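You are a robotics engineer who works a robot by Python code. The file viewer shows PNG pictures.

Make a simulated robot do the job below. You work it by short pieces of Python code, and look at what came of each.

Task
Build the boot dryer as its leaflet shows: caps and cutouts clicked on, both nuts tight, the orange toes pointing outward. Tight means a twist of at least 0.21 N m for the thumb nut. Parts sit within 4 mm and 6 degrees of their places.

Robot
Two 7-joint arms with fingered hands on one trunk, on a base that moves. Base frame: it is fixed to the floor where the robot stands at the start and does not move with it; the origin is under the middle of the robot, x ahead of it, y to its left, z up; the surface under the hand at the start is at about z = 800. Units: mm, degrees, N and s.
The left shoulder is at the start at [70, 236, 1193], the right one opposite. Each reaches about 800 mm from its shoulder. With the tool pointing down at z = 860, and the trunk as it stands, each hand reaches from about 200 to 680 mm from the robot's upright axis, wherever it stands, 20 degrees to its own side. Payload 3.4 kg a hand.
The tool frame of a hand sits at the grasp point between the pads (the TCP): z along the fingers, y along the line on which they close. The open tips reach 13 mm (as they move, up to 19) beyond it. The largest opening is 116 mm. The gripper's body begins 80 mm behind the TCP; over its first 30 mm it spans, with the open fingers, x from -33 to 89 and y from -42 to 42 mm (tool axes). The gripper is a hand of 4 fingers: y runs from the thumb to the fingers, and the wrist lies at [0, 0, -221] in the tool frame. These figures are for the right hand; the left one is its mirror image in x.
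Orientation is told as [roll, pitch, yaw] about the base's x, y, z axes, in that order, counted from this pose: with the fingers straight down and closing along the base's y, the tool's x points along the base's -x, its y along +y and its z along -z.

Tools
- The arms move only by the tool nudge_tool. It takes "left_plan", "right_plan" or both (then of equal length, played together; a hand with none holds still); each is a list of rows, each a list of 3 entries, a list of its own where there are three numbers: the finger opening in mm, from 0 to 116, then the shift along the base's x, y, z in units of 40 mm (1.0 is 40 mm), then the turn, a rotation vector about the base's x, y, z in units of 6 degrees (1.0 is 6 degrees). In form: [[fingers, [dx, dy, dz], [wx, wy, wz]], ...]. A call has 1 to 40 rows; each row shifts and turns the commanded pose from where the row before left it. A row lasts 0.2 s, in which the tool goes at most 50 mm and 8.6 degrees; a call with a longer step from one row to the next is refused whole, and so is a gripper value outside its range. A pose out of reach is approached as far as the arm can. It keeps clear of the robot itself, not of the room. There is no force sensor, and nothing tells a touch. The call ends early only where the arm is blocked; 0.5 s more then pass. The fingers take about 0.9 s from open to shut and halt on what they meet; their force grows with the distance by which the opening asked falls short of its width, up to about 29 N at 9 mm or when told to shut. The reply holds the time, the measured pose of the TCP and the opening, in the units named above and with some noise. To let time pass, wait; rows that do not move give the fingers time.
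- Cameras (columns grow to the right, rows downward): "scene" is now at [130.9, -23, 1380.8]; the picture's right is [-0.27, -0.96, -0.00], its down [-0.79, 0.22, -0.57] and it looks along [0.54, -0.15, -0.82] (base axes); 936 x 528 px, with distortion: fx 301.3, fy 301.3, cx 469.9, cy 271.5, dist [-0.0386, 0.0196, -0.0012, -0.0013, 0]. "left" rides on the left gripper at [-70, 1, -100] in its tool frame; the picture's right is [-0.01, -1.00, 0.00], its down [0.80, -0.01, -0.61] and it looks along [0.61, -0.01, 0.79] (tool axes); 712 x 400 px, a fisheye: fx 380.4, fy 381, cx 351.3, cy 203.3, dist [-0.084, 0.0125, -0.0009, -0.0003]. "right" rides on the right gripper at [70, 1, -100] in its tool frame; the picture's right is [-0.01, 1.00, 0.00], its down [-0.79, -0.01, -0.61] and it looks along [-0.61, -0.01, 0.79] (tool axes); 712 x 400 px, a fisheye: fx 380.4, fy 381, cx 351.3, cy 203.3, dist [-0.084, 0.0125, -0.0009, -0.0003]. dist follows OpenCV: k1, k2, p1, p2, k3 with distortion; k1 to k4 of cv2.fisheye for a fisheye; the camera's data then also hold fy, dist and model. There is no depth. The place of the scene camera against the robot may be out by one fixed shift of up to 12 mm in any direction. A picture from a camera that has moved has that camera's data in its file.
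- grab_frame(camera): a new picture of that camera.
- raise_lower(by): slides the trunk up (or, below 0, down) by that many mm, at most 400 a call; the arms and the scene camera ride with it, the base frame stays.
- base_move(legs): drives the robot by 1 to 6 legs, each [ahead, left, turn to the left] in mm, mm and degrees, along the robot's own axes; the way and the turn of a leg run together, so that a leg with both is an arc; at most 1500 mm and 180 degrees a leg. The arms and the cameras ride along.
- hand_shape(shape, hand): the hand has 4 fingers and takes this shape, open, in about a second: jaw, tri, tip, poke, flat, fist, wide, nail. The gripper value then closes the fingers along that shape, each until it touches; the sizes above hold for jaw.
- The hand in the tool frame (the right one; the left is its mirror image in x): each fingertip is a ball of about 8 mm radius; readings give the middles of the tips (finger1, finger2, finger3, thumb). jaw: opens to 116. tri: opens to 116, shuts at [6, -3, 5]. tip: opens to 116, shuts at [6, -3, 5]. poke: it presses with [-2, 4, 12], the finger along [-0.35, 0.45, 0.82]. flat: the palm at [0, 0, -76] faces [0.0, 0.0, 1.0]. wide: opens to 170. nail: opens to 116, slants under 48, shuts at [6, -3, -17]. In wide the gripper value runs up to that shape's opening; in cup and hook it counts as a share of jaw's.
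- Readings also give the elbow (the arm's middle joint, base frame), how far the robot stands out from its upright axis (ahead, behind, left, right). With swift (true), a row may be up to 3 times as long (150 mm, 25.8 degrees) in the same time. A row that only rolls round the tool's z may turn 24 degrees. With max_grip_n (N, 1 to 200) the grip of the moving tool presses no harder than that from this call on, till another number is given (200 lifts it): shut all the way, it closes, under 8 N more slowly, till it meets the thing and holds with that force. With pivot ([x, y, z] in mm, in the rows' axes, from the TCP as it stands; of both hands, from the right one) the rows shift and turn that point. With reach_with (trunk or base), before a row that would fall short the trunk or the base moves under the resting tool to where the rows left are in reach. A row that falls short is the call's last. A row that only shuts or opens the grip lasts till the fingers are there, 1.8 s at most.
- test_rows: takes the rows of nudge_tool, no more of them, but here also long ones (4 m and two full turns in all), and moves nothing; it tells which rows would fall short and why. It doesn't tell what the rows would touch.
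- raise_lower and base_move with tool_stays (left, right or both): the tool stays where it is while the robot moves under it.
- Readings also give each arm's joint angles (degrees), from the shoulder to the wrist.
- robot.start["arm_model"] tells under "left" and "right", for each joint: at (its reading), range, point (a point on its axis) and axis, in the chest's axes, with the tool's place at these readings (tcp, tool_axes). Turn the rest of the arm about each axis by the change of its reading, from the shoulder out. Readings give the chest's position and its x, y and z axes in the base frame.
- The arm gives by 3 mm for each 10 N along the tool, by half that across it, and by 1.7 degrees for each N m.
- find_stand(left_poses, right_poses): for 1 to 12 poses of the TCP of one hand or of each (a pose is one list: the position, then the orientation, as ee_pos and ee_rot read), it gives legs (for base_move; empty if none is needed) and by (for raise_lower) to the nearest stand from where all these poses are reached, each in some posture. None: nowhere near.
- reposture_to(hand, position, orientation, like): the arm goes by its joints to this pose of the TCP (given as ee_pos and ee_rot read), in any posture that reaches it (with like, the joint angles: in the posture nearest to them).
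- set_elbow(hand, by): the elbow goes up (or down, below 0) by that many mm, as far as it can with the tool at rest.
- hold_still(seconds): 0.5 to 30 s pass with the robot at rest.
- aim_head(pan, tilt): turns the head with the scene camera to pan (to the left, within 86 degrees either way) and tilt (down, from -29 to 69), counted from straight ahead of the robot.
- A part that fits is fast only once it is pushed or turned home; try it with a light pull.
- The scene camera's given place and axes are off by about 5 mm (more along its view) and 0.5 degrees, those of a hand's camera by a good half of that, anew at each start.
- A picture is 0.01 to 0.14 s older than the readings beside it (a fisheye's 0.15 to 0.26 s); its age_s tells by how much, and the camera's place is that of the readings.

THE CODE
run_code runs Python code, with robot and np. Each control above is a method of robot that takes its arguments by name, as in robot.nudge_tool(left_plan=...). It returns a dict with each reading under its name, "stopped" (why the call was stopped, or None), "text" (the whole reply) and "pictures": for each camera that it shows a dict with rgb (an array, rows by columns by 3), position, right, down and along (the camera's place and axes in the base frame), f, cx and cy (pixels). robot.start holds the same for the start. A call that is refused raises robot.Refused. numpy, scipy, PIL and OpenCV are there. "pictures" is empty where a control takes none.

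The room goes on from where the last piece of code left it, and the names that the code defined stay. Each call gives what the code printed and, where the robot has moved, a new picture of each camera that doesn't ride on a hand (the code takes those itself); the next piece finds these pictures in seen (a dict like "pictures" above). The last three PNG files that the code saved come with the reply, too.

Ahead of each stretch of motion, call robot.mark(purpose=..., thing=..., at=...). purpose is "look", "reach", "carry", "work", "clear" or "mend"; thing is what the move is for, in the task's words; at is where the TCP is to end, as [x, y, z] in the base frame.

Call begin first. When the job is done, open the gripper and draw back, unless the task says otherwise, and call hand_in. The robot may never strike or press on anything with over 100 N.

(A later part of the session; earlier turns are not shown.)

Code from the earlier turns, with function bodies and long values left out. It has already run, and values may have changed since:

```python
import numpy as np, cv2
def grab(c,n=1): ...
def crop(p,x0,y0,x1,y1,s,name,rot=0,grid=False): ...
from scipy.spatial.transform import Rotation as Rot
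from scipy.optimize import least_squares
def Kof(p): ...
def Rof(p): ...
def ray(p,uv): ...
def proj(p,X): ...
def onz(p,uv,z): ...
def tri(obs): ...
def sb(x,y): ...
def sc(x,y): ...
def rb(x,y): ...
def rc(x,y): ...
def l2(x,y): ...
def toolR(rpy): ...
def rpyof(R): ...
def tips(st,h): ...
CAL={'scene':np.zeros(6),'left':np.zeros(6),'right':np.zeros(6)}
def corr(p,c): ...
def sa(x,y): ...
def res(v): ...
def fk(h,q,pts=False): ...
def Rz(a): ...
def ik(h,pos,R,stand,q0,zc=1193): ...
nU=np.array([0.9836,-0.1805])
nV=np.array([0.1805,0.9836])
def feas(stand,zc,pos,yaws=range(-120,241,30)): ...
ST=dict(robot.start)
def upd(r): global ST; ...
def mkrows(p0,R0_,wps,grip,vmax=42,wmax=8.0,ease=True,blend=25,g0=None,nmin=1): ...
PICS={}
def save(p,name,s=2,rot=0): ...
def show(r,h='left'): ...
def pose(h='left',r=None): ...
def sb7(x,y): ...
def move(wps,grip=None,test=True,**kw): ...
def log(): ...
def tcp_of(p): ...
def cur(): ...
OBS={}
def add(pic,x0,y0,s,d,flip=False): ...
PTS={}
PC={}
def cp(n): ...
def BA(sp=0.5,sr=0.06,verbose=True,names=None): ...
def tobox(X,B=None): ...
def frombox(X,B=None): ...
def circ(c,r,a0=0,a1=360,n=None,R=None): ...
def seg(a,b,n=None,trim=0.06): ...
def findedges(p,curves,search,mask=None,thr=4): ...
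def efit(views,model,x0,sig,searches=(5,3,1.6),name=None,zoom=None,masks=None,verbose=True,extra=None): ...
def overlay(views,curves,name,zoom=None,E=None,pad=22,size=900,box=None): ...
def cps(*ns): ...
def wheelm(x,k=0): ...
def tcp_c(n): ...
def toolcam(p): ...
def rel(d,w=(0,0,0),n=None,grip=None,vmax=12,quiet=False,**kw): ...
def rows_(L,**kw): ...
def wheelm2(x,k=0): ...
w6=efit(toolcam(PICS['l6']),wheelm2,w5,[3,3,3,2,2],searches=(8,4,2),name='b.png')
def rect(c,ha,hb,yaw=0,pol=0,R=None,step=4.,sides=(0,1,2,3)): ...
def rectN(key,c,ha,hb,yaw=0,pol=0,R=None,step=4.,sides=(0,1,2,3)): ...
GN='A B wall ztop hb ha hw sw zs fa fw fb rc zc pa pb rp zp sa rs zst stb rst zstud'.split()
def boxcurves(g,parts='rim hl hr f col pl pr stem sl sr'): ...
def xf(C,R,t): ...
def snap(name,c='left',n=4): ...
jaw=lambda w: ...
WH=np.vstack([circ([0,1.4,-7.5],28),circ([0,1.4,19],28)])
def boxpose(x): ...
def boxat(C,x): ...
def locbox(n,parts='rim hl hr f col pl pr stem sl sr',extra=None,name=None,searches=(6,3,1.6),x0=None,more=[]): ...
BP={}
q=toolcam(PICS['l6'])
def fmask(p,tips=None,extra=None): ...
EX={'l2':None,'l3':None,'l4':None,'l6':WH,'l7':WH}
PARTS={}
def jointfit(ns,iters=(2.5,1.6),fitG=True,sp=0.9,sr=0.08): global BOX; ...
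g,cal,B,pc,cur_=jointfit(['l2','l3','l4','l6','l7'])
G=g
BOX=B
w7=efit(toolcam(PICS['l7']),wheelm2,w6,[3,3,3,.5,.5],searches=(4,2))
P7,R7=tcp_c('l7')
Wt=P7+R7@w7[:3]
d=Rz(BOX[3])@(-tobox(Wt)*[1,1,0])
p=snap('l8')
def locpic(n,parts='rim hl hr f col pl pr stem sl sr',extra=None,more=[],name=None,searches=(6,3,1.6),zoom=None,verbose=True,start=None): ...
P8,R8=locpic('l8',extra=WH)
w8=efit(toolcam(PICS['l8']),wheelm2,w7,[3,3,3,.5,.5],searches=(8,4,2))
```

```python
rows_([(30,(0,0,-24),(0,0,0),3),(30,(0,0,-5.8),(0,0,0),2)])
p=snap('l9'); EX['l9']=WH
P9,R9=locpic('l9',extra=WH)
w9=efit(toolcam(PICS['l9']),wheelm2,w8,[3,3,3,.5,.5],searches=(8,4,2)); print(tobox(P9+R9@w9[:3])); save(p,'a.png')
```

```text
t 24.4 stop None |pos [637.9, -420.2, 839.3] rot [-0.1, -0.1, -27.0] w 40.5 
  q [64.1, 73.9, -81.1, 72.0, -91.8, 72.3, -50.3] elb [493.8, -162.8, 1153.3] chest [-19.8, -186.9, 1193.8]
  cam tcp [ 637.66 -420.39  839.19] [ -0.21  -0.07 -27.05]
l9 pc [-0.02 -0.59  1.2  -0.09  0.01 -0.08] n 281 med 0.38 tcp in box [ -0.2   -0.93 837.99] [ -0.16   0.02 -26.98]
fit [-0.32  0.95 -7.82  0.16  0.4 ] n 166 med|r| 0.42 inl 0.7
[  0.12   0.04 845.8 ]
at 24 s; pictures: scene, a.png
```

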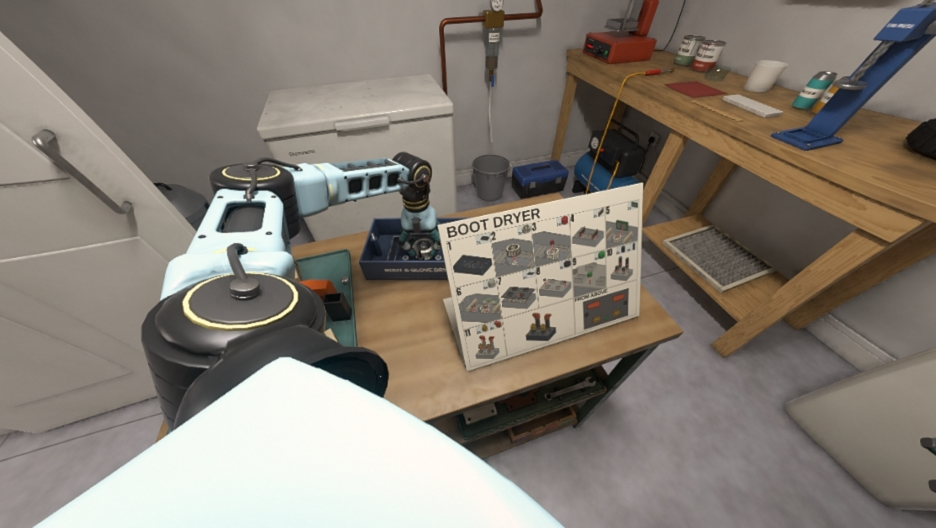

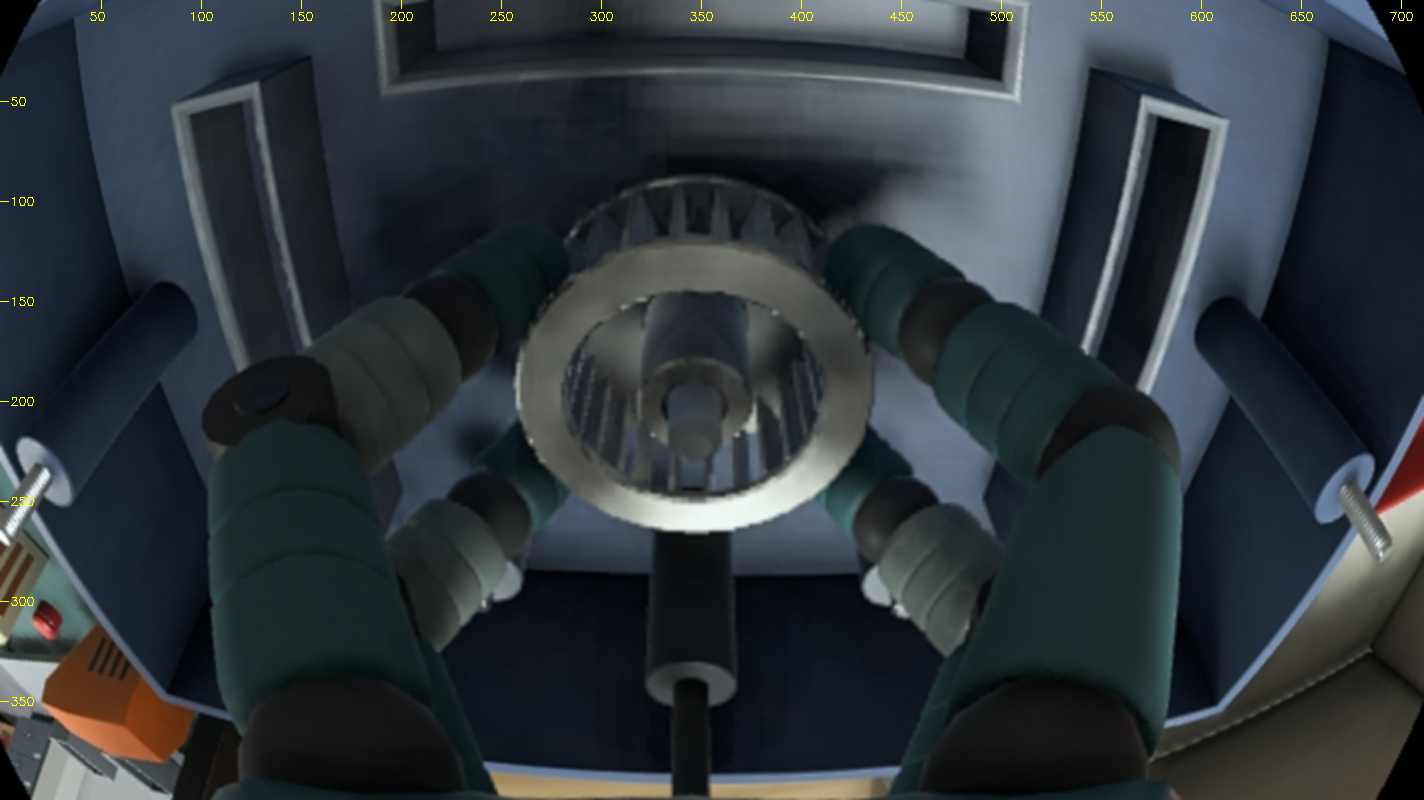

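```python
q=toolcam(PICS['l9']); d=ray(q,(349,87))[0]; X=q['position']+d*(w9[0]-27.65-q['position'][0])/d[0]; print('bottom edge',X,'height',X[2]-w9[2],'z',P9[2]-X[2])
q=cp('l9'); d=ray(q,(347.5,221.5))[0]; o=tobox(q['position']); db=d@Rz(BOX[3]); print('shaft tip',o+db*(0-o[0])/db[0])
if abs(P9[2]-X[2]-G['zc'])<2.5:
    robot.mark(purpose='clear',thing='fan wheel',at=[638,-420,930])
    rows_([(56,(0,0,3),(0,0,0),2),(56,(0,0,25),(0,0,0),2),(56,(6,15,70),(0,0,0),2)])
    p=snap('l10'); save(p,'a.png')
```

```text
bottom edge [-27.97   0.61  17.59] height 25.40978812843555 z 820.3934071401154
shaft tip [  0.    -0.35 854.75]
at 24 s; pictures: none, as the robot has not moved
```

```python
robot.mark(purpose='clear',thing='fan wheel',at=[638,-420,900])
rows_([(56,(0,0,3),(0,0,0),2),(56,(0,0,20),(0,0,0),2),(56,(2,8,45),(0,0,0),2)])
p=snap('l10'); save(p,'a.png')
P,R=locpic('l10',extra=None)
x=efit(cps('l10'),wheelm2,[BOX[0],BOX[1],844,0,0],[1,1,3,1,1],searches=(8,4,2),name='b.png'); print(tobox(x[:3]))
```

```text
t 26.3 stop None |pos [638.5, -412.1, 902.4] rot [-0.2, 0.1, -27.1] w 55.9 
  q [69.0, 79.3, -77.2, 78.5, -92.0, 81.3, -49.3] elb [497.8, -142.9, 1169.8] chest [-19.5, -188.3, 1193.7]
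  cam tcp [ 637.8  -411.26  902.02] [ -0.26   0.1  -27.18]
l10 pc [ 0.51  0.01  0.32  0.13 -0.01 -0.02] n 314 med 0.25 tcp in box [ -3.8    6.77 901.61] [ -0.23  -0.04 -27.17]
fit [ 637.76 -419.35  845.84    0.73    0.53] n 187 med|r| 0.36 inl 0.76
[ -0.18   0.03 845.84]
at 26 s; pictures: scene, a.png, b.png
```

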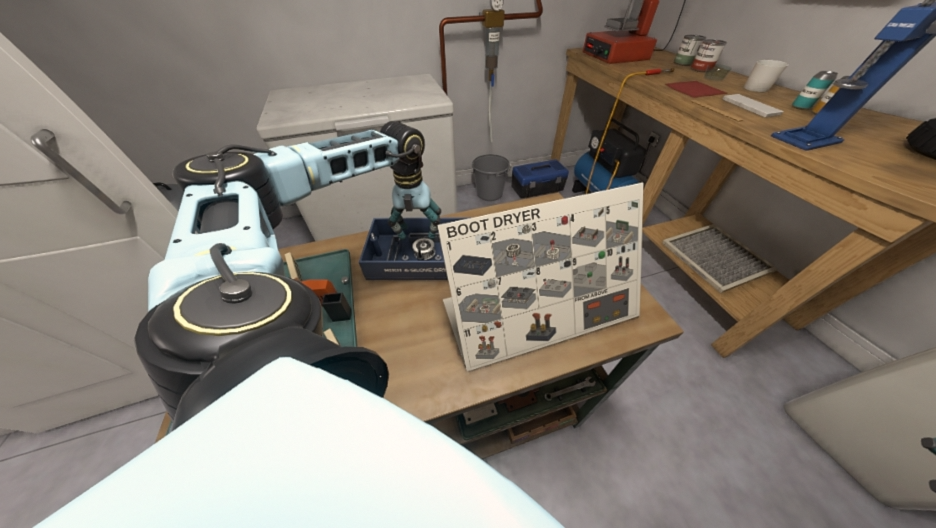

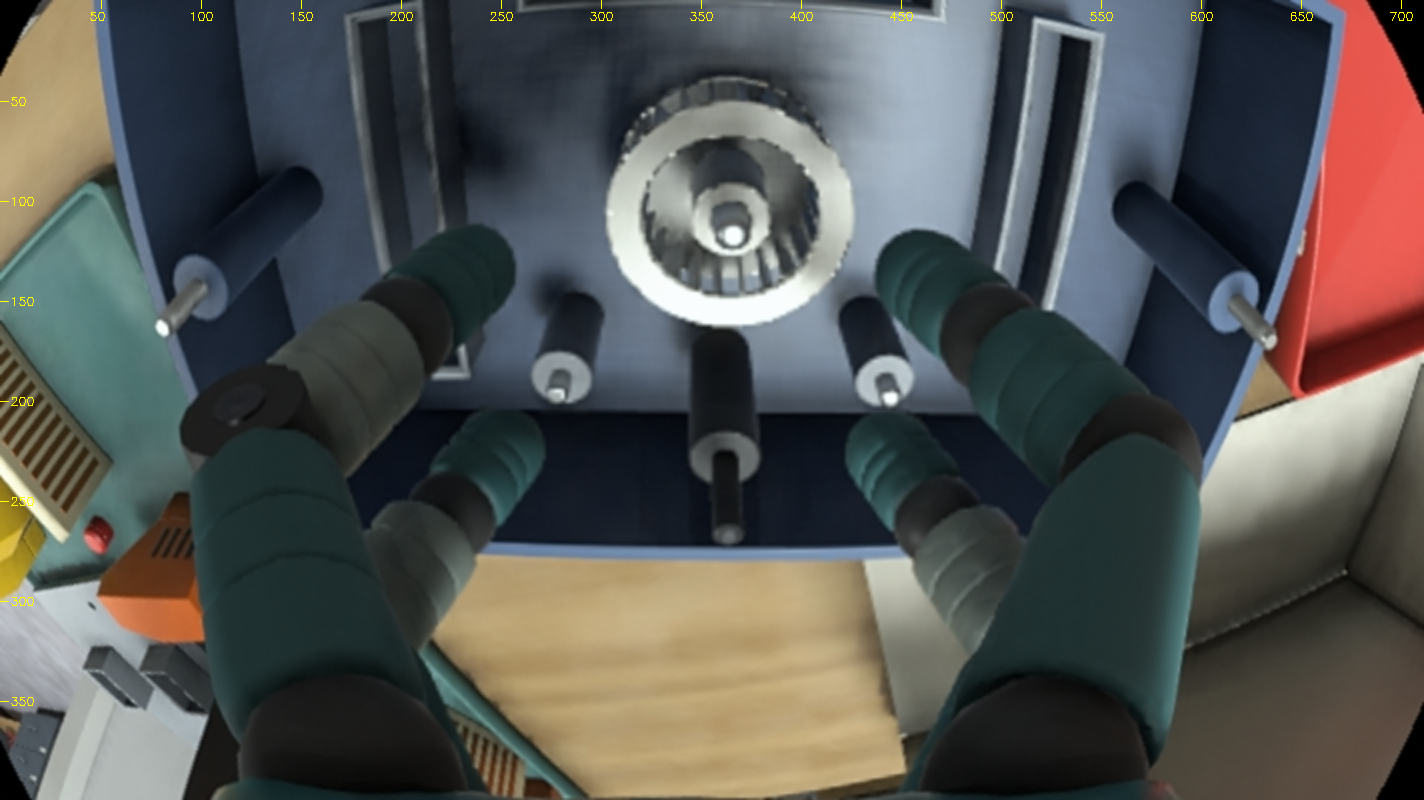

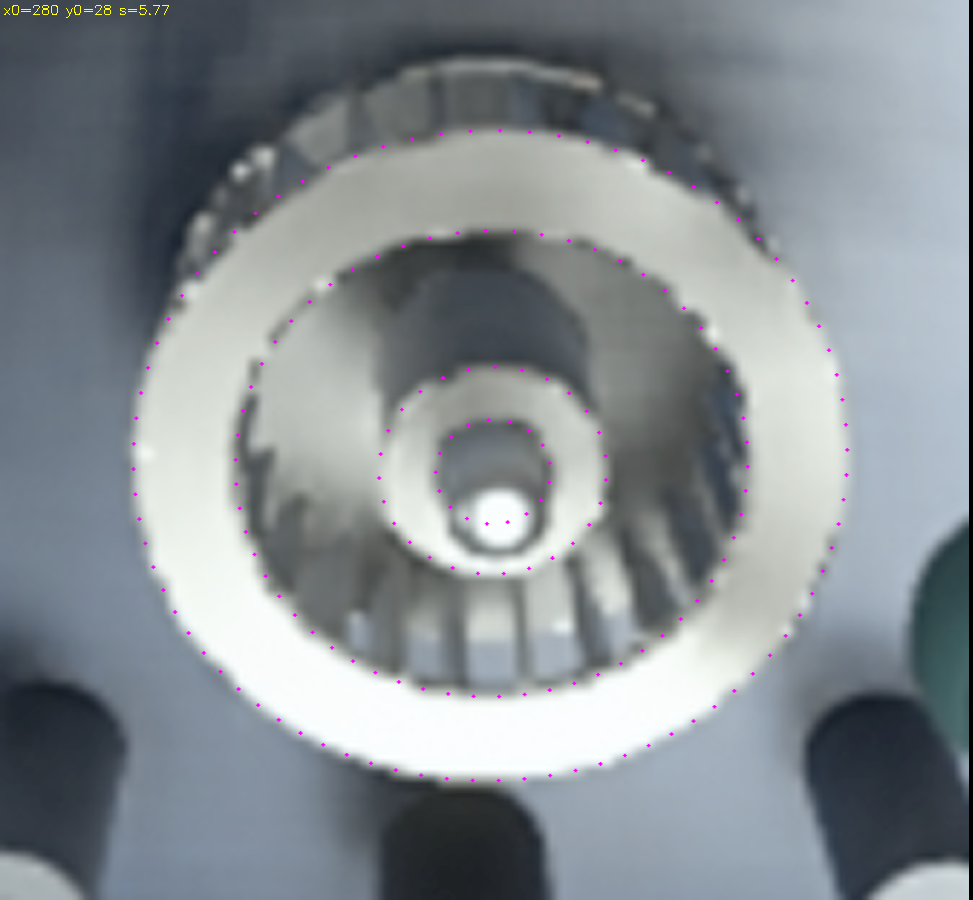

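```python
robot.mark(purpose='reach',thing='red cap',at=[640,-46,818])
r=upd(robot.hand_shape(shape='tip',hand='left')); print(r['left_fingertips'],r['left_gripper_width'])
move([((660,-330,990),None),((690,-120,1000),(0,0,-10)),((672,-50,960),(0,0,0))],grip=34,blend=60)
print(ST['left_fingertips'])
p=snap('l11'); save(p,'a.png')
```

```text
[[-18.7, 65.8, 5.1], [19.2, 65.2, 5.3], [19.1, -64.5, 4.5], [-19.5, -65.6, 4.5]] 115.9
t 30.1 stop None |pos [673.1, -48.4, 959.6] rot [0.3, -0.3, 0.1] w 33.6 
  q [78.5, 129.1, -89.9, 86.1, -82.4, 81.5, -64.6] elb [386.7, 54.1, 1221.3] chest [-19.3, -186.8, 1193.2]
  rows 12 cam-based tcp [672.65 -49.6  960.87] [ 0.21 -0.19  0.1 ] err [0.65 0.4  0.87]
[[-19.0, 24.0, 4.7], [19.0, 24.6, 4.8], [19.6, -24.8, 5.0], [-19.2, -25.2, 5.0]]
at 30 s; pictures: scene, a.png
```

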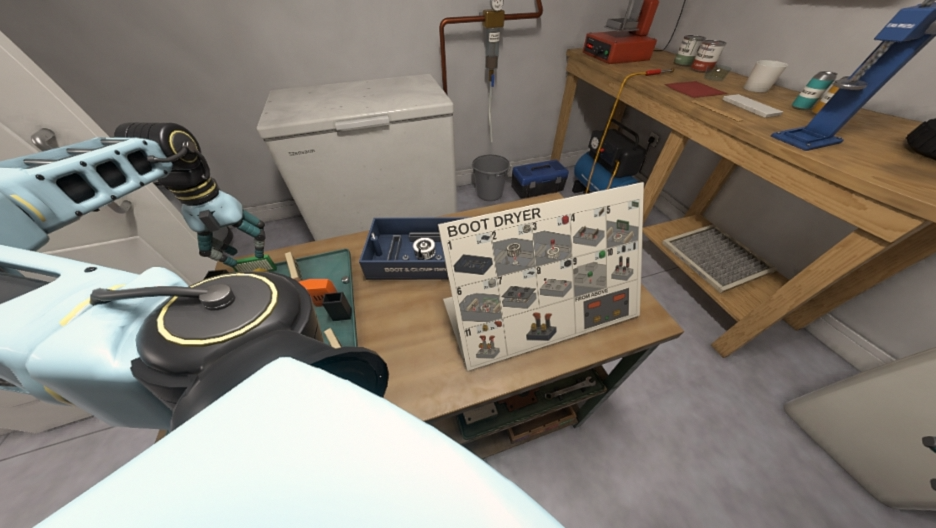

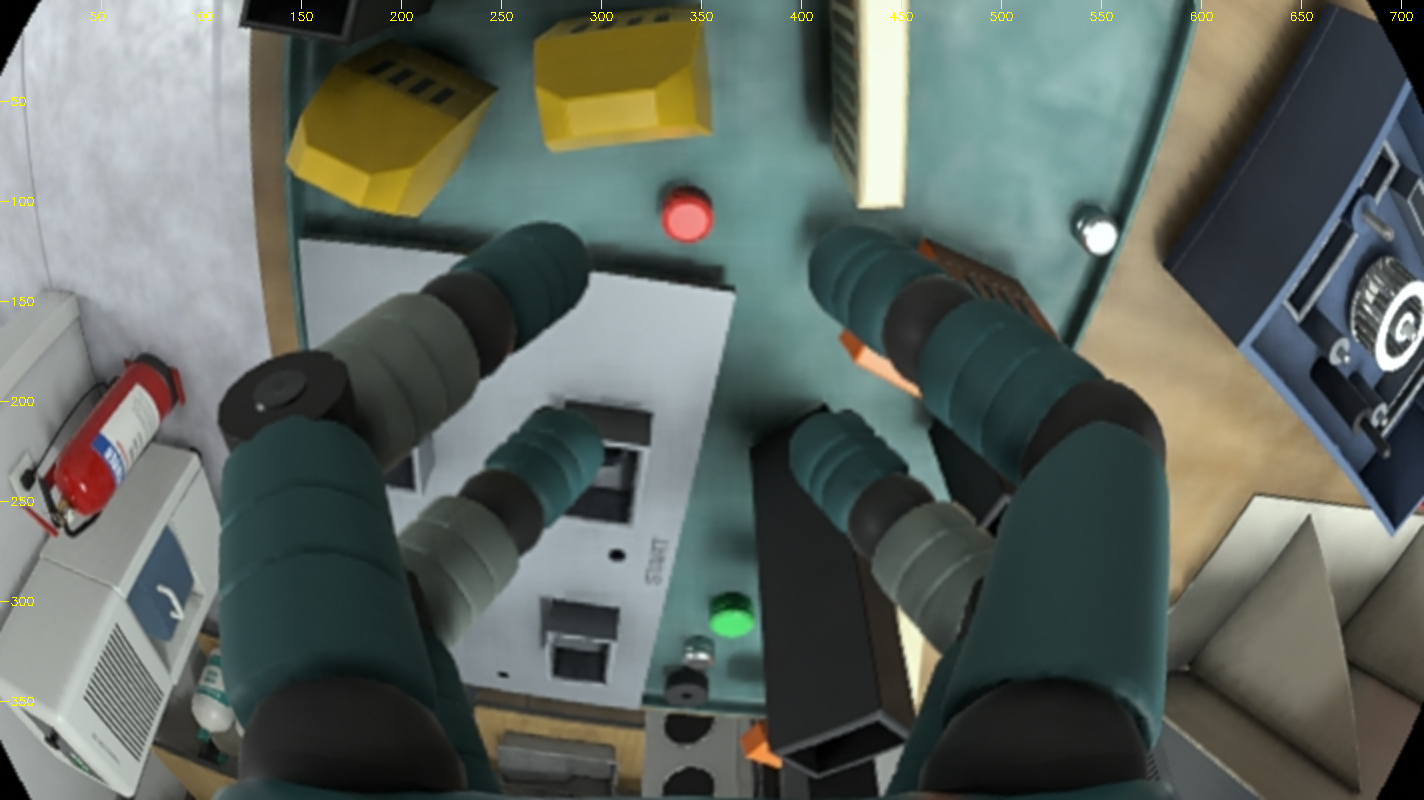

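```python
crop(PICS['l11'],110,0,480,160,5,'a.png')
crop(PICS['l3'],195,170,255,225,12,'b.png')
crop(PICS['l11'],310,75,380,135,12,'c.png')
```

```text
at 30 s; pictures: a.png, b.png, c.png
```

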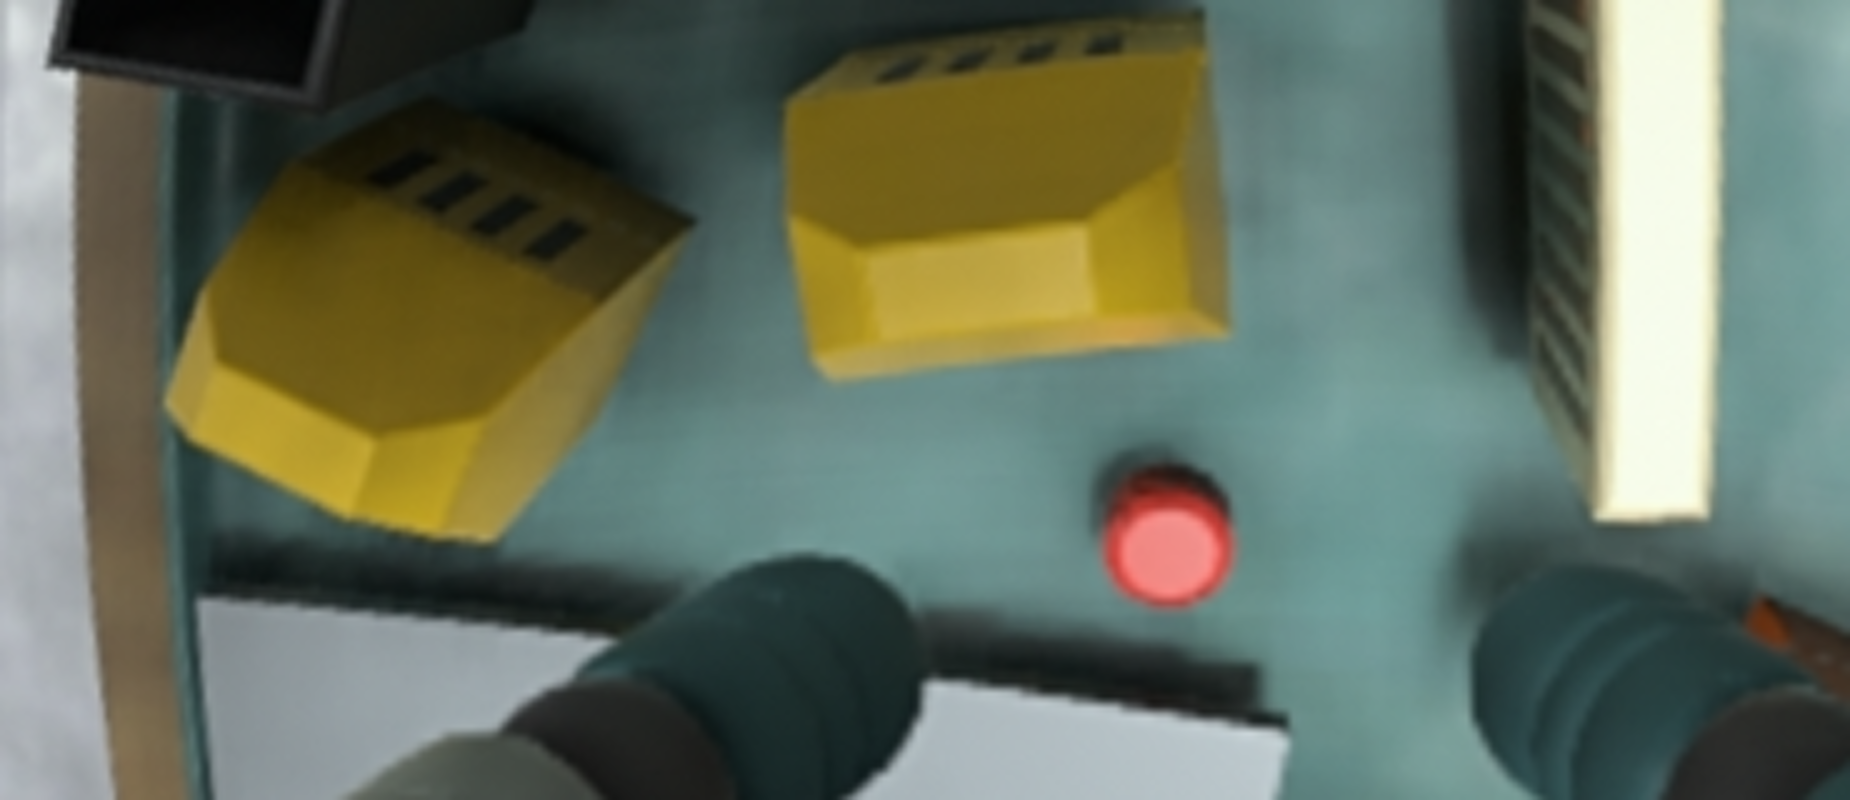

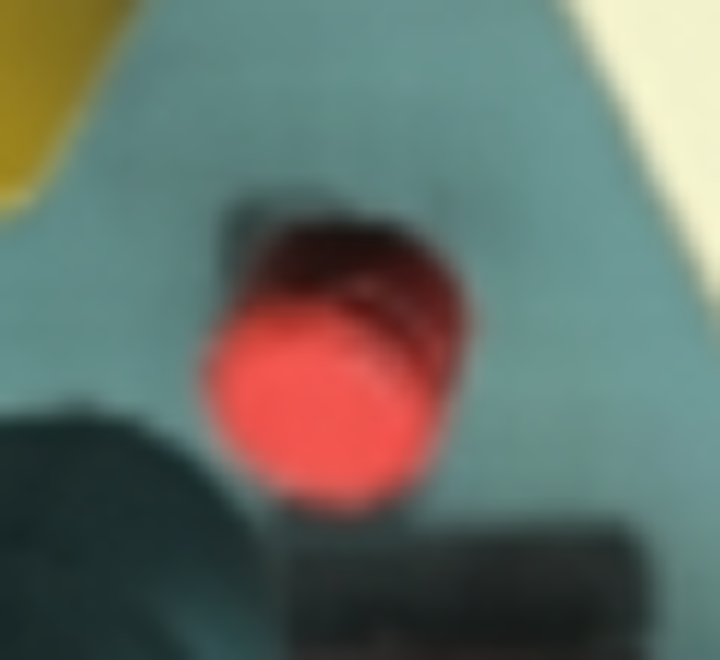

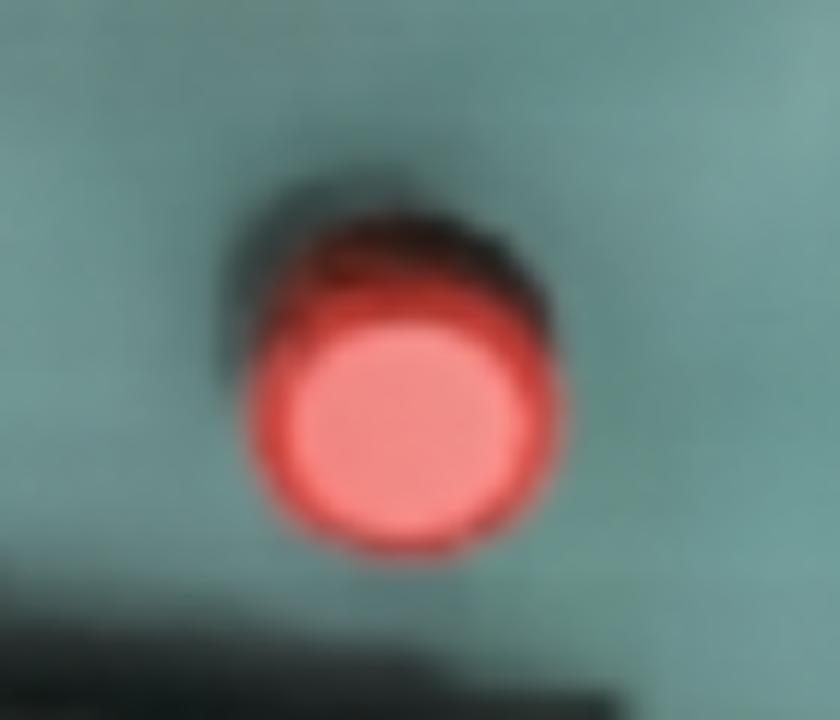

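```python
add('l2',150,0,5,dict(y2ta=(570,175),y2tb=(700,133),y2tc=(718,180),y2td=(587,225),y2sa=(529,160),y2sb=(762,95),y2ma=(522,100),y2mb=(770,20),y1ta=(178,312),y1tb=(297,338),y1tc=(285,388),y1ba=(290,140),y1bb=(487,192),y1ma=(208,185),y1mb=(425,238),y1sa=(168,262),y1sb=(360,318)))
add('l11',110,0,5,dict(y2ta=(862,252),y2tb=(1088,222),y2tc=(1097,312),y2td=(880,342),y2sa=(790,215),y2sb=(1175,160),y2ma=(785,103),y2mb=(1200,48),y1ta=(217,360),y1tb=(378,437),y1tc=(352,515),y1ba=(425,98),y1bb=(695,218),y1ma=(295,168),y1mb=(600,297),y1sa=(203,290),y1sb=(485,418),
 red=(1168,552),h2a=(1595,522),h2b=(1709,519),lidFR=(1290,727),lidFL=(197,597),s2c=(325,110),s2d=(47,68)))
add('l11',0,0,2,dict(lidbtn=(617,555),lidh1=(503,675),nut1=(687,694),cut2=(1098,237),lidNR=(639,708),t2a=(877,707),t2c=(820,778),t2d=(768,750),o2a=(857,357)))
OBS['o2a'].pop('l11')
cal_keep=CAL['left'].copy(); pc_keep=dict(PC)
BA(1.0,0.08); calBA=CAL['left'].copy()
for n in OBS:
    if n[0]=='y' or n in ('red','nut2','h2a','h2b','h2c','h2d','fia','fic','cut2','cut1','nut1','green','lidFR'): print(n,PTS.get(n),end=' | ')
```

```text
cost 140.3 {'scene': array([ -3.34,  10.05, -10.08,  -0.45,   0.16,   0.49]), 'left': array([ 1.91, -1.07,  0.77, -0.13,  0.11, -0.32]), 'right': array([ 1.47,  0.53, -0.71,  0.09,  0.35, -0.32])}
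L0 [-0.34  0.22  0.41 -0.04  0.06  0.03] rms 0.87 []
R0 [ 0.35  0.13 -0.18  0.01  0.02 -0.02] rms 0.99 []
S1 [-0.12 -0.24 -0.04  0.01 -0.    0.01] rms 1.13 [('t2c', np.float64(3.3))]
S2 [ 0.06  0.28 -0.14 -0.02  0.01  0.  ] rms 0.5 []
l11 [ 0.98 -0.27  0.14  0.11 -0.02  0.19] rms 1.01 []
l2 [-0.52 -0.8   0.35 -0.   -0.01 -0.04] rms 1.24 [('t2d', np.float64(4.2)), ('y2sb', np.float64(3.5))]
l3 [ 1.04  0.06  0.31 -0.04  0.04 -0.13] rms 1.04 [('stem', np.float64(3.1))]
l4 [-0.55  0.49 -1.15 -0.03 -0.06 -0.03] rms 0.94 []
nut2 [742.45 -21.65 820.15] | red [638.68 -45.5  816.12] | cut2 [ 642.44 -205.33  815.89] | h2a [660.44 -96.62 855.07] | h2b [ 661.89 -110.21  855.87] | h2c [759.54 -89.22 855.27] | h2d [ 761.06 -103.13  854.22] | lidFR [612.9  -63.21 821.55] | fia [796.56  37.46 854.94] | fic [777.34 -49.95 854.43] | nut1 [343.58 -44.72 821.15] | cut1 [378.24 -51.78 817.75] | green [416.43 -68.96 816.43] | y2ta [699.19 -17.41 883.8 ] | y2tb [701.54 -39.16 883.5 ] | y2tc [692.45 -40.08 883.5 ] | y2td [690.96 -19.51 888.08] | y2sa [701.93  -8.91 876.29] | y2sb [703.8  -46.9  863.14] | y2ma [710.14  -3.22 851.41] | y2mb [715.57 -49.34 855.7 ] | y1ta [691.55  63.07 871.49] | y1tb [682.5   37.86 881.08] | y1tc [674.93  40.96 884.55] | y1ba [710.13  61.9  803.1 ] | y1bb [687.77  20.14 808.82] | y1ma [711.14  56.68 857.38] | y1mb [689.62  18.54 857.23] | y1sa [703.46  55.25 885.17] | y1sb [681.56  27.37 875.15] |
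at 30 s; pictures: none, as the robot has not moved
```

```python
dcal=calBA-cal_keep; CAL['left']=cal_keep
for n in ('L0','l2','l3','l4','l11'): PC[n]=PC[n]+dcal
OBJ={ # name: list of (cx,cy,hx,hy,yaw,z0,z1)
'lid':[(485,44,144.5,85,-9.6,806,823)],
'h2':[(710.7,-99.8,50,7,4.2,806,856)],'h1':[(434.7,-156,50,7,10.5,806,856)],
'o2':[(606,-153,23,17,70,806,840),(612,-137,38,15,70,835,867)],
'o1':[(340,-125,25,17,70,806,840),(345,-110,40,16,70,835,867)],
't2':[(531,-98,19.5,13.5,126.5,806,955)],'t1':[(457.6,-105,19.5,13.5,-6.5,806,955)],
's1':[(545,-176,19.5,13.5,71.5,806,875)],'s2':[(741,58,19.5,13.5,70,806,875)],
'fi':[(782,-5.5,45,5,77.5,806,856)],'y2':[(696.5,-28,24,18,-84,806,854),(696.5,-29,20,10,-84,850,884)],
'y1':[(684,48,24,18,-117,806,854),(684,48,20,10,-117,850,884)],
'nut2':[(742.5,-21.7,12,12,0,806,821)],'nut1':[(344,-44.8,12,12,0,806,821)],'cut1':[(378.6,-52,8,8,0,806,818)],'cut2':[(643,-205.3,8,8,0,806,818)],'green':[(417,-69,11,11,0,806,818)],'red':[(639,-45.5,8,8,0,806,819)],
'floor':[(550,0,600,900,0,700,806)]}
def uv2(u,v): return u*nU+v*nV
OBJ['rim']=[(*uv2(553,-98),234,3.5,-10.2,800,816),(*uv2(553,224),234,3.5,-10.2,800,816),(*uv2(322,63),3.5,163,-10.2,800,816),(*uv2(785,63),3.5,163,-10.2,800,816)]
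def bx(a,b,ha,hb,z0,z1): return (*frombox([a,b,0])[:2],ha,hb,BOX[3],z0,z1)
OBJ['box']=[bx(82,0,2.5,145,804,870),bx(-82,0,2.5,145,804,870),bx(0,142,85,2.5,804,870),bx(0,-142,85,2.5,804,870),bx(-57.7,0,8,8,804,860),bx(-57.7,0,3,3,804,887),bx(0,125,8,8,804,870),bx(0,-125,8,8,804,870),bx(0,125,3,3,804,888),bx(0,-125,3,3,804,888),bx(-44.8,42,7.5,7.5,804,844),bx(-44.8,-42,7.5,7.5,804,844),bx(-44.8,42,2.5,2.5,804,852),bx(-44.8,-42,2.5,2.5,804,852)]
OBJ['wheel']=[bx(0,0,26,11,817,846),bx(0,0,11,26,817,846),bx(0,0,20,20,817,846)]
OBJ['leaf']=[(*uv2(500,-520),12,210,-10,900,1068)]
def handballs(w,wfar=None):
    B=[]
    for x,ww in ((-19,w),(19,w if wfar is None else wfar)):
        for sg in (1,-1):
            t=ww/2+8; k=42+0.16*t; j=t+0.42*(k-t)
            pts=np.array([[x,sg*t,5],[x,sg*j,-13],[x,sg*k,-45],[x,sg*28,-80]])
            for a,b,r0,r1 in zip(pts[:-1],pts[1:],(8,9,10),(9,10,10)):
                for s in np.linspace(0,1,6): B.append([*(a+(b-a)*s),r0+(r1-r0)*s])
    for x in (-18,18):
        for y in (-27,0,27):
            for z in (-91,-115): B.append([x,y,z,15])
    for x in (-50,-74):
        for y in (-10,10):
            for z in (-105,-125): B.append([x,y,z,15])
    for z in (-160,-200,-230): B.append([0,0,z,48])
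    return np.array(B)
def clear(P,R,w,skip=(),wfar=None,up=(0,),detail=False,balls=None):
    B=handballs(w,wfar) if balls is None else balls; out={}
    C=np.vstack([B[:,:3]@R.T+P+[0,0,u] for u in up]); rad=np.tile(B[:,3],len(up))
    for n,L in OBJ.items():
        if n in skip: continue
        for cx,cy,hx,hy,yaw,z0,z1 in L:
            q=np.abs((C-[cx,cy,(z0+z1)/2])@Rz(yaw))-[hx,hy,(z1-z0)/2]
            d=(np.linalg.norm(np.maximum(q,0),axis=1)+np.minimum(q.max(1),0)-rad).min(); out[n]=min(out.get(n,1e9),d)
    s=sorted(out.items(),key=lambda a:a[1])
    return [(n,round(float(d),1)) for n,d in s[:3]] if detail else s[0][1]
NEAR=np.array([-19,0,5.])
def tiltR(psi,th): return toolR([0,0,psi])@Rot.from_euler('y',th,degrees=True).as_matrix()
print(tiltR(0,20)@np.array([38,0,0]))
for th in (0,15):
    for psi in range(-90,270,15):
        R=tiltR(psi,th); P=np.array([639,-45.5,815])-R@NEAR
        print(th,psi,clear(P,R,28,skip=('red','floor'),up=(0,15,30,50),detail=True))
```

```text
[-35.71   0.    13.  ]
0 -90 [('lid', -13.8), ('y2', -11.4), ('y1', 17.6)]
0 -75 [('lid', -16.0), ('y2', -8.2), ('y1', 13.5)]
0 -60 [('lid', -16.0), ('y2', -5.2), ('y1', 13.6)]
0 -45 [('lid', -16.0), ('y2', -0.8), ('o2', 8.9)]
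0 -30 [('lid', -16.0), ('o2', 2.4), ('y2', 6.7)]
0 -15 [('lid', -16.0), ('o2', 1.9), ('y2', 16.7)]
0 0 [('lid', -16.0), ('o2', 1.2), ('h2', 13.2)]
0 15 [('lid', -16.0), ('o2', -11.9), ('h2', 4.5)]
0 30 [('lid', -16.0), ('o2', -11.2), ('h2', 4.3)]
0 45 [('lid', -12.6), ('o2', -4.8), ('h2', 8.7)]
0 60 [('lid', -9.2), ('h2', -5.4), ('y2', 4.3)]
0 75 [('lid', -9.8), ('h2', -6.3), ('y2', -5.6)]
0 90 [('lid', -9.6), ('y2', -8.4), ('h2', 1.9)]
0 105 [('lid', -9.2), ('y2', -8.2), ('o2', -5.9)]
0 120 [('o2', -12.0), ('lid', -6.1), ('y2', -5.2)]
0 135 [('y2', -18.7), ('o2', -10.1), ('lid', -1.9)]
0 150 [('y2', -19.3), ('h2', -3.1), ('o2', 0.4)]
0 165 [('y2', -17.2), ('h2', -7.5), ('o2', 1.9)]
0 180 [('y2', -10.1), ('h2', -2.4), ('o2', 4.4)]
0 195 [('y2', -4.8), ('lid', 2.4), ('h2', 4.5)]
0 210 [('y2', -12.7), ('lid', -3.3), ('h2', 4.3)]
0 225 [('y2', -18.8), ('lid', -7.3), ('h2', 10.1)]
0 240 [('y2', -19.7), ('lid', -9.2), ('h2', 18.3)]
0 255 [('y2', -17.2), ('lid', -9.8), ('y1', 27.6)]
15 -90 [('lid', -9.4), ('y2', -8.8), ('o2', 25.0)]
15 -75 [('y2', -9.7), ('lid', -9.0), ('o2', 17.0)]
15 -60 [('y2', -9.1), ('lid', -6.2), ('o2', 7.2)]
15 -45 [('y2', -6.6), ('lid', -6.2), ('o2', 0.5)]
15 -30 [('lid', -6.2), ('y2', -2.4), ('o2', 0.1)]
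15 -15 [('lid', -6.2), ('o2', 3.0), ('y2', 5.7)]
15 0 [('lid', -6.2), ('o2', -1.5), ('h2', 2.4)]
15 15 [('lid', -6.2), ('o2', -2.2), ('h2', 2.5)]
15 30 [('lid', -6.2), ('o2', 0.4), ('h2', 8.6)]
15 45 [('lid', -6.2), ('h2', 3.9), ('y2', 4.0)]
15 60 [('lid', -9.4), ('y2', -5.3), ('h2', -1.2)]
15 75 [('lid', -9.7), ('y2', -9.4), ('h2', 2.6)]
15 90 [('lid', -9.7), ('y2', -9.4), ('h2', 6.2)]
15 105 [('lid', -9.4), ('y2', -6.6), ('o2', 3.4)]
15 120 [('y2', -12.3), ('lid', -7.3), ('o2', -1.7)]
15 135 [('y2', -14.2), ('lid', -4.1), ('o2', -2.1)]
15 150 [('y2', -13.1), ('o2', 0.3), ('lid', 2.0)]
15 165 [('y2', -9.3), ('h2', -1.3), ('o2', 0.7)]
15 180 [('y2', -5.8), ('o2', 0.0), ('h2', 1.9)]
15 195 [('y2', -4.4), ('lid', -0.1), ('o2', 2.5)]
15 210 [('y2', -9.8), ('lid', -5.2), ('t2', 2.4)]
15 225 [('y2', -13.6), ('lid', -8.4), ('h2', 2.0)]
15 240 [('y2', -14.0), ('lid', -9.4), ('h2', 7.7)]
15 255 [('y2', -12.1), ('lid', -9.9), ('h2', 16.2)]
at 30 s; pictures: none, as the robot has not moved
```

```python
def handballs(w,wfar=None):
    B=[]
    for x,ww in ((-19,w),(19,w if wfar is None else wfar)):
        for sg in (1,-1):
            t=ww/2+8; k=43+0.12*t; j=t+0.38*(k-t)
            pts=np.array([[x,sg*t,5],[x,sg*j,-13],[x,sg*k,-43],[x,sg*28,-80]])
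            for a,b,r0,r1 in zip(pts[:-1],pts[1:],(8,8,9.5),(8,9.5,9)):
                for s in np.linspace(0,1,6): B.append([*(a+(b-a)*s),r0+(r1-r0)*s])
    for x in (-18,18):
        for y in (-27,0,27):
            for z in (-91,-115): B.append([x,y,z,15])
    for x in (-50,-74):
        for y in (-10,10):
            for z in (-105,-125): B.append([x,y,z,15])
    for z in (-160,-200,-230): B.append([0,0,z,48])
    return np.array(B)
FAR=np.array([19,0,5.])
def search(c,w,skip,pairs=('near','far'),ths=None,psis=range(-90,270,10),top=12,ups=(0,12,25,45)):
    out=[];B=handballs(w)
    for pn in pairs:
        T=NEAR if pn=='near' else FAR
        for th in (ths or (0,10,20,30,40)):
            th=th if pn=='near' else -th
            for psi in psis:
                R=tiltR(psi,th); P=np.array(c)-R@T
                out.append((clear(P,R,w,skip=skip,up=ups,balls=B),pn,th,psi,P,R))
    out.sort(key=lambda a:-a[0])
    for o in out[:top]: print(o[1:4],clear(o[4],o[5],w,skip=skip,up=ups,detail=True))
search([639,-45.5,815.5],26,('red','floor'),top=16)
```

```text
('near', 30, 10) [('h2', 0.1), ('y2', 0.3), ('lid', 3.5)]
('far', -30, 190) [('h2', 0.1), ('y2', 0.3), ('lid', 3.5)]
('far', -30, 200) [('y2', -0.1), ('lid', 3.5), ('h2', 5.7)]
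('near', 40, 170) [('y2', -0.8), ('t2', 0.4), ('lid', 4.6)]
('far', -40, -10) [('y2', -0.8), ('t2', 0.4), ('lid', 4.6)]
('near', 30, 20) [('y2', -1.1), ('lid', 3.5), ('h2', 5.7)]
('near', 20, 190) [('y2', -1.1), ('t2', -1.0), ('o2', 0.1)]
('far', -20, 10) [('y2', -1.1), ('o2', 0.1), ('lid', 2.1)]
('near', 40, 160) [('y2', -2.4), ('lid', 1.6), ('o2', 5.7)]
('far', -40, -20) [('y2', -2.4), ('lid', 1.6), ('o2', 5.7)]
('near', 20, -20) [('lid', -2.5), ('y2', -0.4), ('o2', 2.2)]
('near', 20, -10) [('lid', -2.5), ('o2', 1.9), ('h2', 4.7)]
('near', 20, 0) [('lid', -2.5), ('h2', -0.8), ('o2', 0.8)]
('near', 20, 10) [('lid', -2.5), ('h2', 0.4), ('o2', 0.6)]
('near', 20, 20) [('lid', -2.5), ('o2', 1.8), ('h2', 4.4)]
('near', 20, 30) [('lid', -2.5), ('o2', 4.4), ('y2', 6.1)]
at 30 s; pictures: none, as the robot has not moved
```

```python
def rings(levels):
    "levels: (x0,x1,hy0,hy1,z) -> vertices"
    return np.array([[[x1,-h1,z],[x1,h1,z],[x0,h0,z],[x0,-h0,z]] for x0,x1,h0,h1,z in levels],float)
def polyedges(V,cam,skipring=()):
    "visible edges of a convex stack of rings, as index pairs"
    n=len(V); ctr=V.reshape(-1,3).mean(0)
    def front(pts):
        pts=np.array(pts); N=np.cross(pts[2]-pts[0],pts[3]-pts[1]); c=pts.mean(0); N/=np.linalg.norm(N)+1e-9
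        if N@(c-ctr)<0: N=-N
        v=cam-c; return N@v/np.linalg.norm(v)>0.03
    F={(l,i):front([V[l,i],V[l,(i+1)%4],V[l+1,(i+1)%4],V[l+1,i]]) for l in range(n-1) for i in range(4)}
    top=front(V[-1]); E=[]
    for l in range(n):
        for i in range(4):
            a=F.get((l-1,i),False); b=F.get((l,i),top if l==n-1 else False)
            if (a or b) and l not in skipring: E.append(((l,i),(l,(i+1)%4)))
            if l<n-1 and (F[(l,i)] or F[(l,(i-1)%4)]): E.append(((l,i),(l+1,i)))
    return E
def polycurves(V,E,n=10): return [seg(V[a],V[b],n=n,trim=.12) for a,b in E]
ZT=806.
def ylev(s): return rings([(-s[0],s[0],s[1],s[1],0),(-s[2],s[2],s[3],s[3],s[4]),(-s[5],s[5],s[6],s[6],s[7]),(-s[8],s[8],s[9],s[9],s[10])])
def place(V,x,z=None): return V@Rz(x[2]).T+[x[0],x[1],ZT if z is None else z]
ys=np.array([24,17.5,24,17,44,19,9,68,11,4.5,77.])
pts={}
vs=cps('l11','l2','l4','l5','S1','l1')
y2=np.array([696.5,-28,-84]);y1=np.array([685,48,-117])
overlay(vs[:4],[polycurves(place(ylev(ys),y2),polyedges(place(ylev(ys),y2),v['position']))+polycurves(place(ylev(ys),y1),polyedges(place(ylev(ys),y1),v['position'])) for v in vs[:4]],'a.png',size=700)
crop(PICS['l4'],0,160,130,330,7,'b.png'); crop(PICS['l1'],630,215,712,310,12,'c.png')
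```

```text
at 30 s; pictures: b.png, c.png
```

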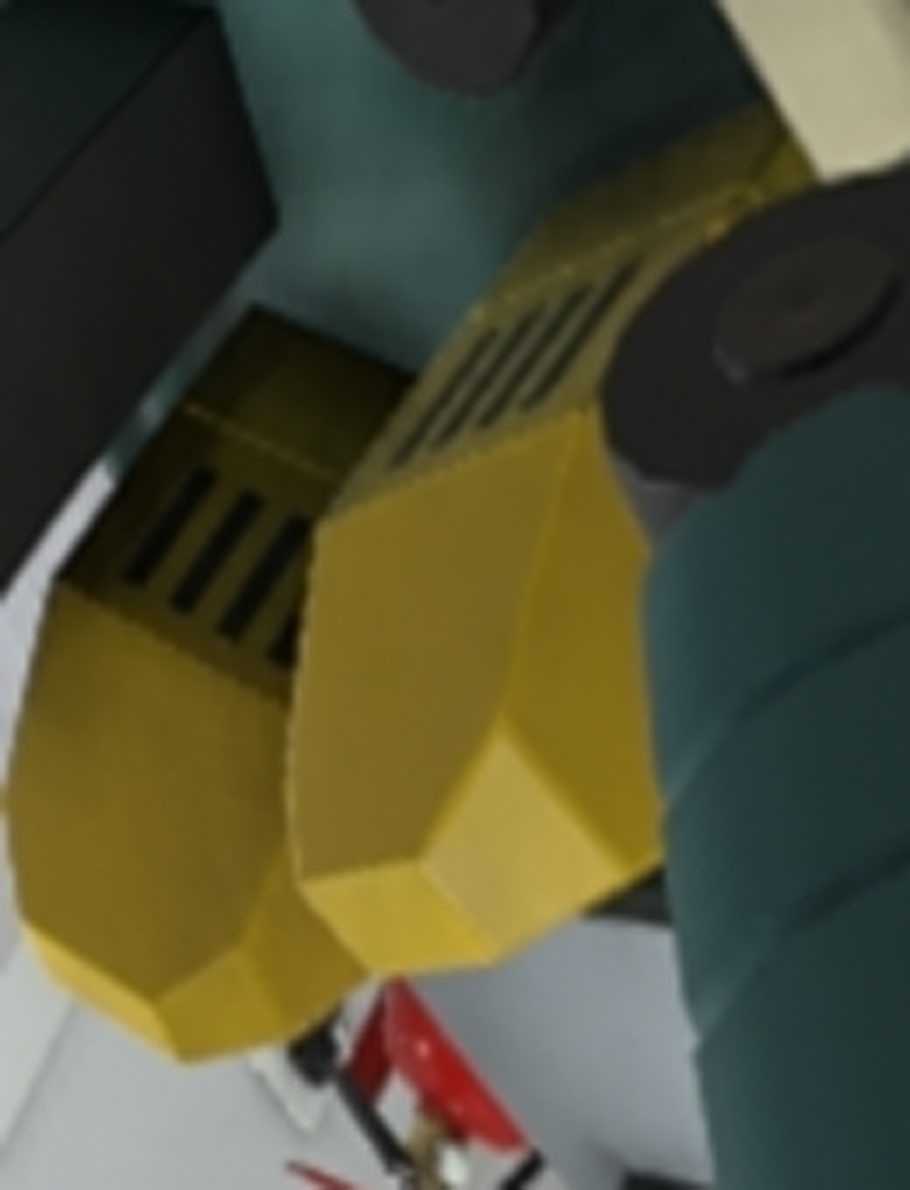

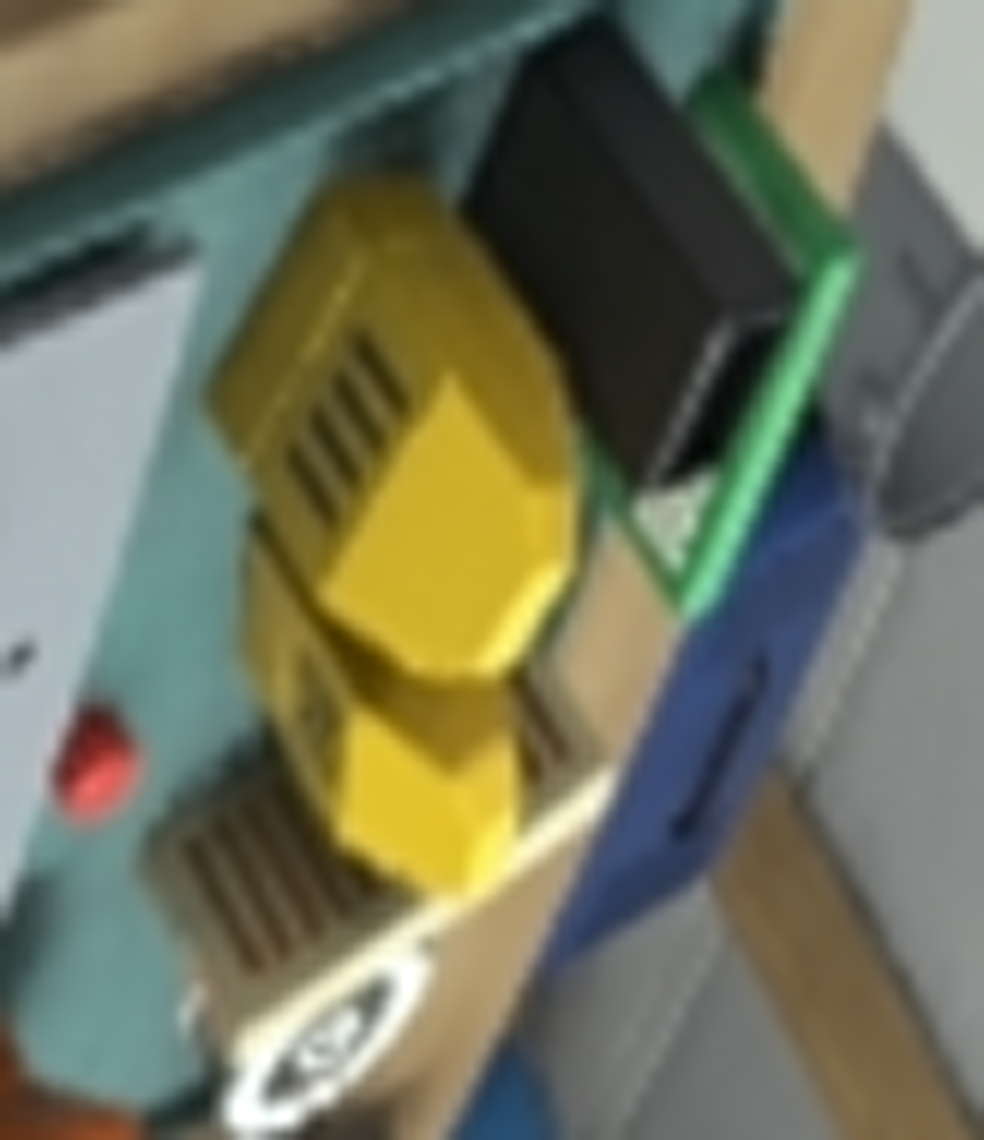

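```python
add('l4',0,160,7,dict(y2ta=(302,882),y2tb=(420,862),y2tc=(500,958),y2td=(378,975),y2sb=(502,725),y2sc=(628,875),y2ma=(322,525),y2mb=(585,405),y2ba=(540,218),y2bb=(765,102),y1tb=(155,1003),y1tc=(185,1062),y1ta=(22,920),y1sb=(240,950),y1ma=(55,580),y1ba=(255,305)))
add('l11',110,0,5,dict(y2bb=(1203,8),y2ba=(850,52),y2mc=(1230,335),y2md=(830,380)))
lv={'b':0,'m':1,'s':2,'t':3}; cn={'a':3,'b':0,'c':1,'d':2}
def fy(v,raw=False):
    r=[];nm=[]
    for n,o in OBS.items():
        if n[0]=='y':
            V=place(ylev(v[:11]),v[11:14] if n[1]=='1' else v[14:17])
            # local x = long axis toward the right; back side = +y
            X=V[lv[n[2]],{'a':2,'b':1,'c':0,'d':3}[n[3]]]
            for k,uv in o.items(): r.append(proj(cp(k),X)[0]-uv); nm.append((n,k))
    if raw: return nm,np.array(r)
    return np.concatenate(r)
s=least_squares(fy,np.r_[ys,y1,y2],loss='soft_l1'); print(s.x); nm,r=fy(s.x,True); print(np.median(np.abs(r)),[(a,b.round(1)) for a,b in zip(nm,r) if np.abs(b).max()>1.8])
ys=s.x[:11];y1=s.x[11:14];y2=s.x[14:17]
def yobj(y):
    L=[(y[0],y[1],ys[0],ys[1],y[2],ZT,ZT+ys[4])]
    zs=np.linspace(ys[4],ys[10],7)
    for a,b in zip(zs[:-1],zs[1:]):
        m=(a+b)/2; L.append((y[0],y[1],np.interp(m,[ys[4],ys[7],ys[10]],[ys[2],ys[5],ys[8]]),np.interp(m,[ys[4],ys[7],ys[10]],[ys[3],ys[6],ys[9]]),y[2],ZT+a,ZT+b))
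    return L
OBJ['y1']=yobj(y1);OBJ['y2']=yobj(y2)
RED=np.array([638.8,-45.5,815.5])
search(RED,26,('red','floor'),pairs=('near',),ths=(22,26,30,34),psis=list(range(-25,50,5)),top=8)
search(RED,26,('red','floor'),pairs=('far',),ths=(15,20,25,30,35,40,45,50),psis=list(range(-30,35,5)),top=8)
```

```text
[  23.07   17.2    23.06   17.36   44.65   19.79    7.86   66.8    11.1     4.85   76.31  684.09   49.36 -120.11  695.28  -28.36  -83.73]
0.3217264237089381 [(('y2ba', 'l4'), array([ 1.9, -0.9])), (('y2ba', 'l11'), array([1.9, 0.3])), (('y2bb', 'l4'), array([ 9.7, -4.7]))]
('near', 30, 20) [('y2', 3.1), ('lid', 3.5), ('h2', 5.7)]
('near', 30, 15) [('h2', 2.8), ('y2', 2.8), ('lid', 3.5)]
('near', 30, 25) [('lid', 2.1), ('y2', 2.9), ('h2', 8.9)]
('near', 26, 15) [('lid', 1.2), ('h2', 2.4), ('o2', 4.4)]
('near', 26, 20) [('lid', 1.2), ('h2', 5.1), ('y2', 5.4)]
('near', 26, 25) [('lid', 1.2), ('y2', 6.4), ('o2', 7.0)]
('near', 26, 30) [('lid', 0.7), ('y2', 4.1), ('o2', 8.8)]
('near', 26, 10) [('h2', 0.1), ('lid', 1.2), ('o2', 3.6)]
('far', -50, -15) [('lid', 1.4), ('y2', 2.4), ('o2', 4.2)]
('far', -50, -10) [('lid', 0.5), ('t2', 0.8), ('y2', 3.5)]
('far', -45, -15) [('y2', 0.2), ('lid', 2.7), ('o2', 5.1)]
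('far', -45, -20) [('y2', -0.6), ('lid', 0.3), ('o2', 5.4)]
('far', -45, -10) [('t2', -0.8), ('y2', 1.1), ('lid', 2.6)]
('far', -50, -20) [('lid', -0.9), ('y2', 1.6), ('o2', 5.3)]
('far', -40, -10) [('y2', -1.0), ('t2', 0.3), ('lid', 4.4)]
('far', -20, 10) [('y2', -1.5), ('o2', 0.0), ('lid', 1.9)]
at 30 s; pictures: none, as the robot has not moved
```

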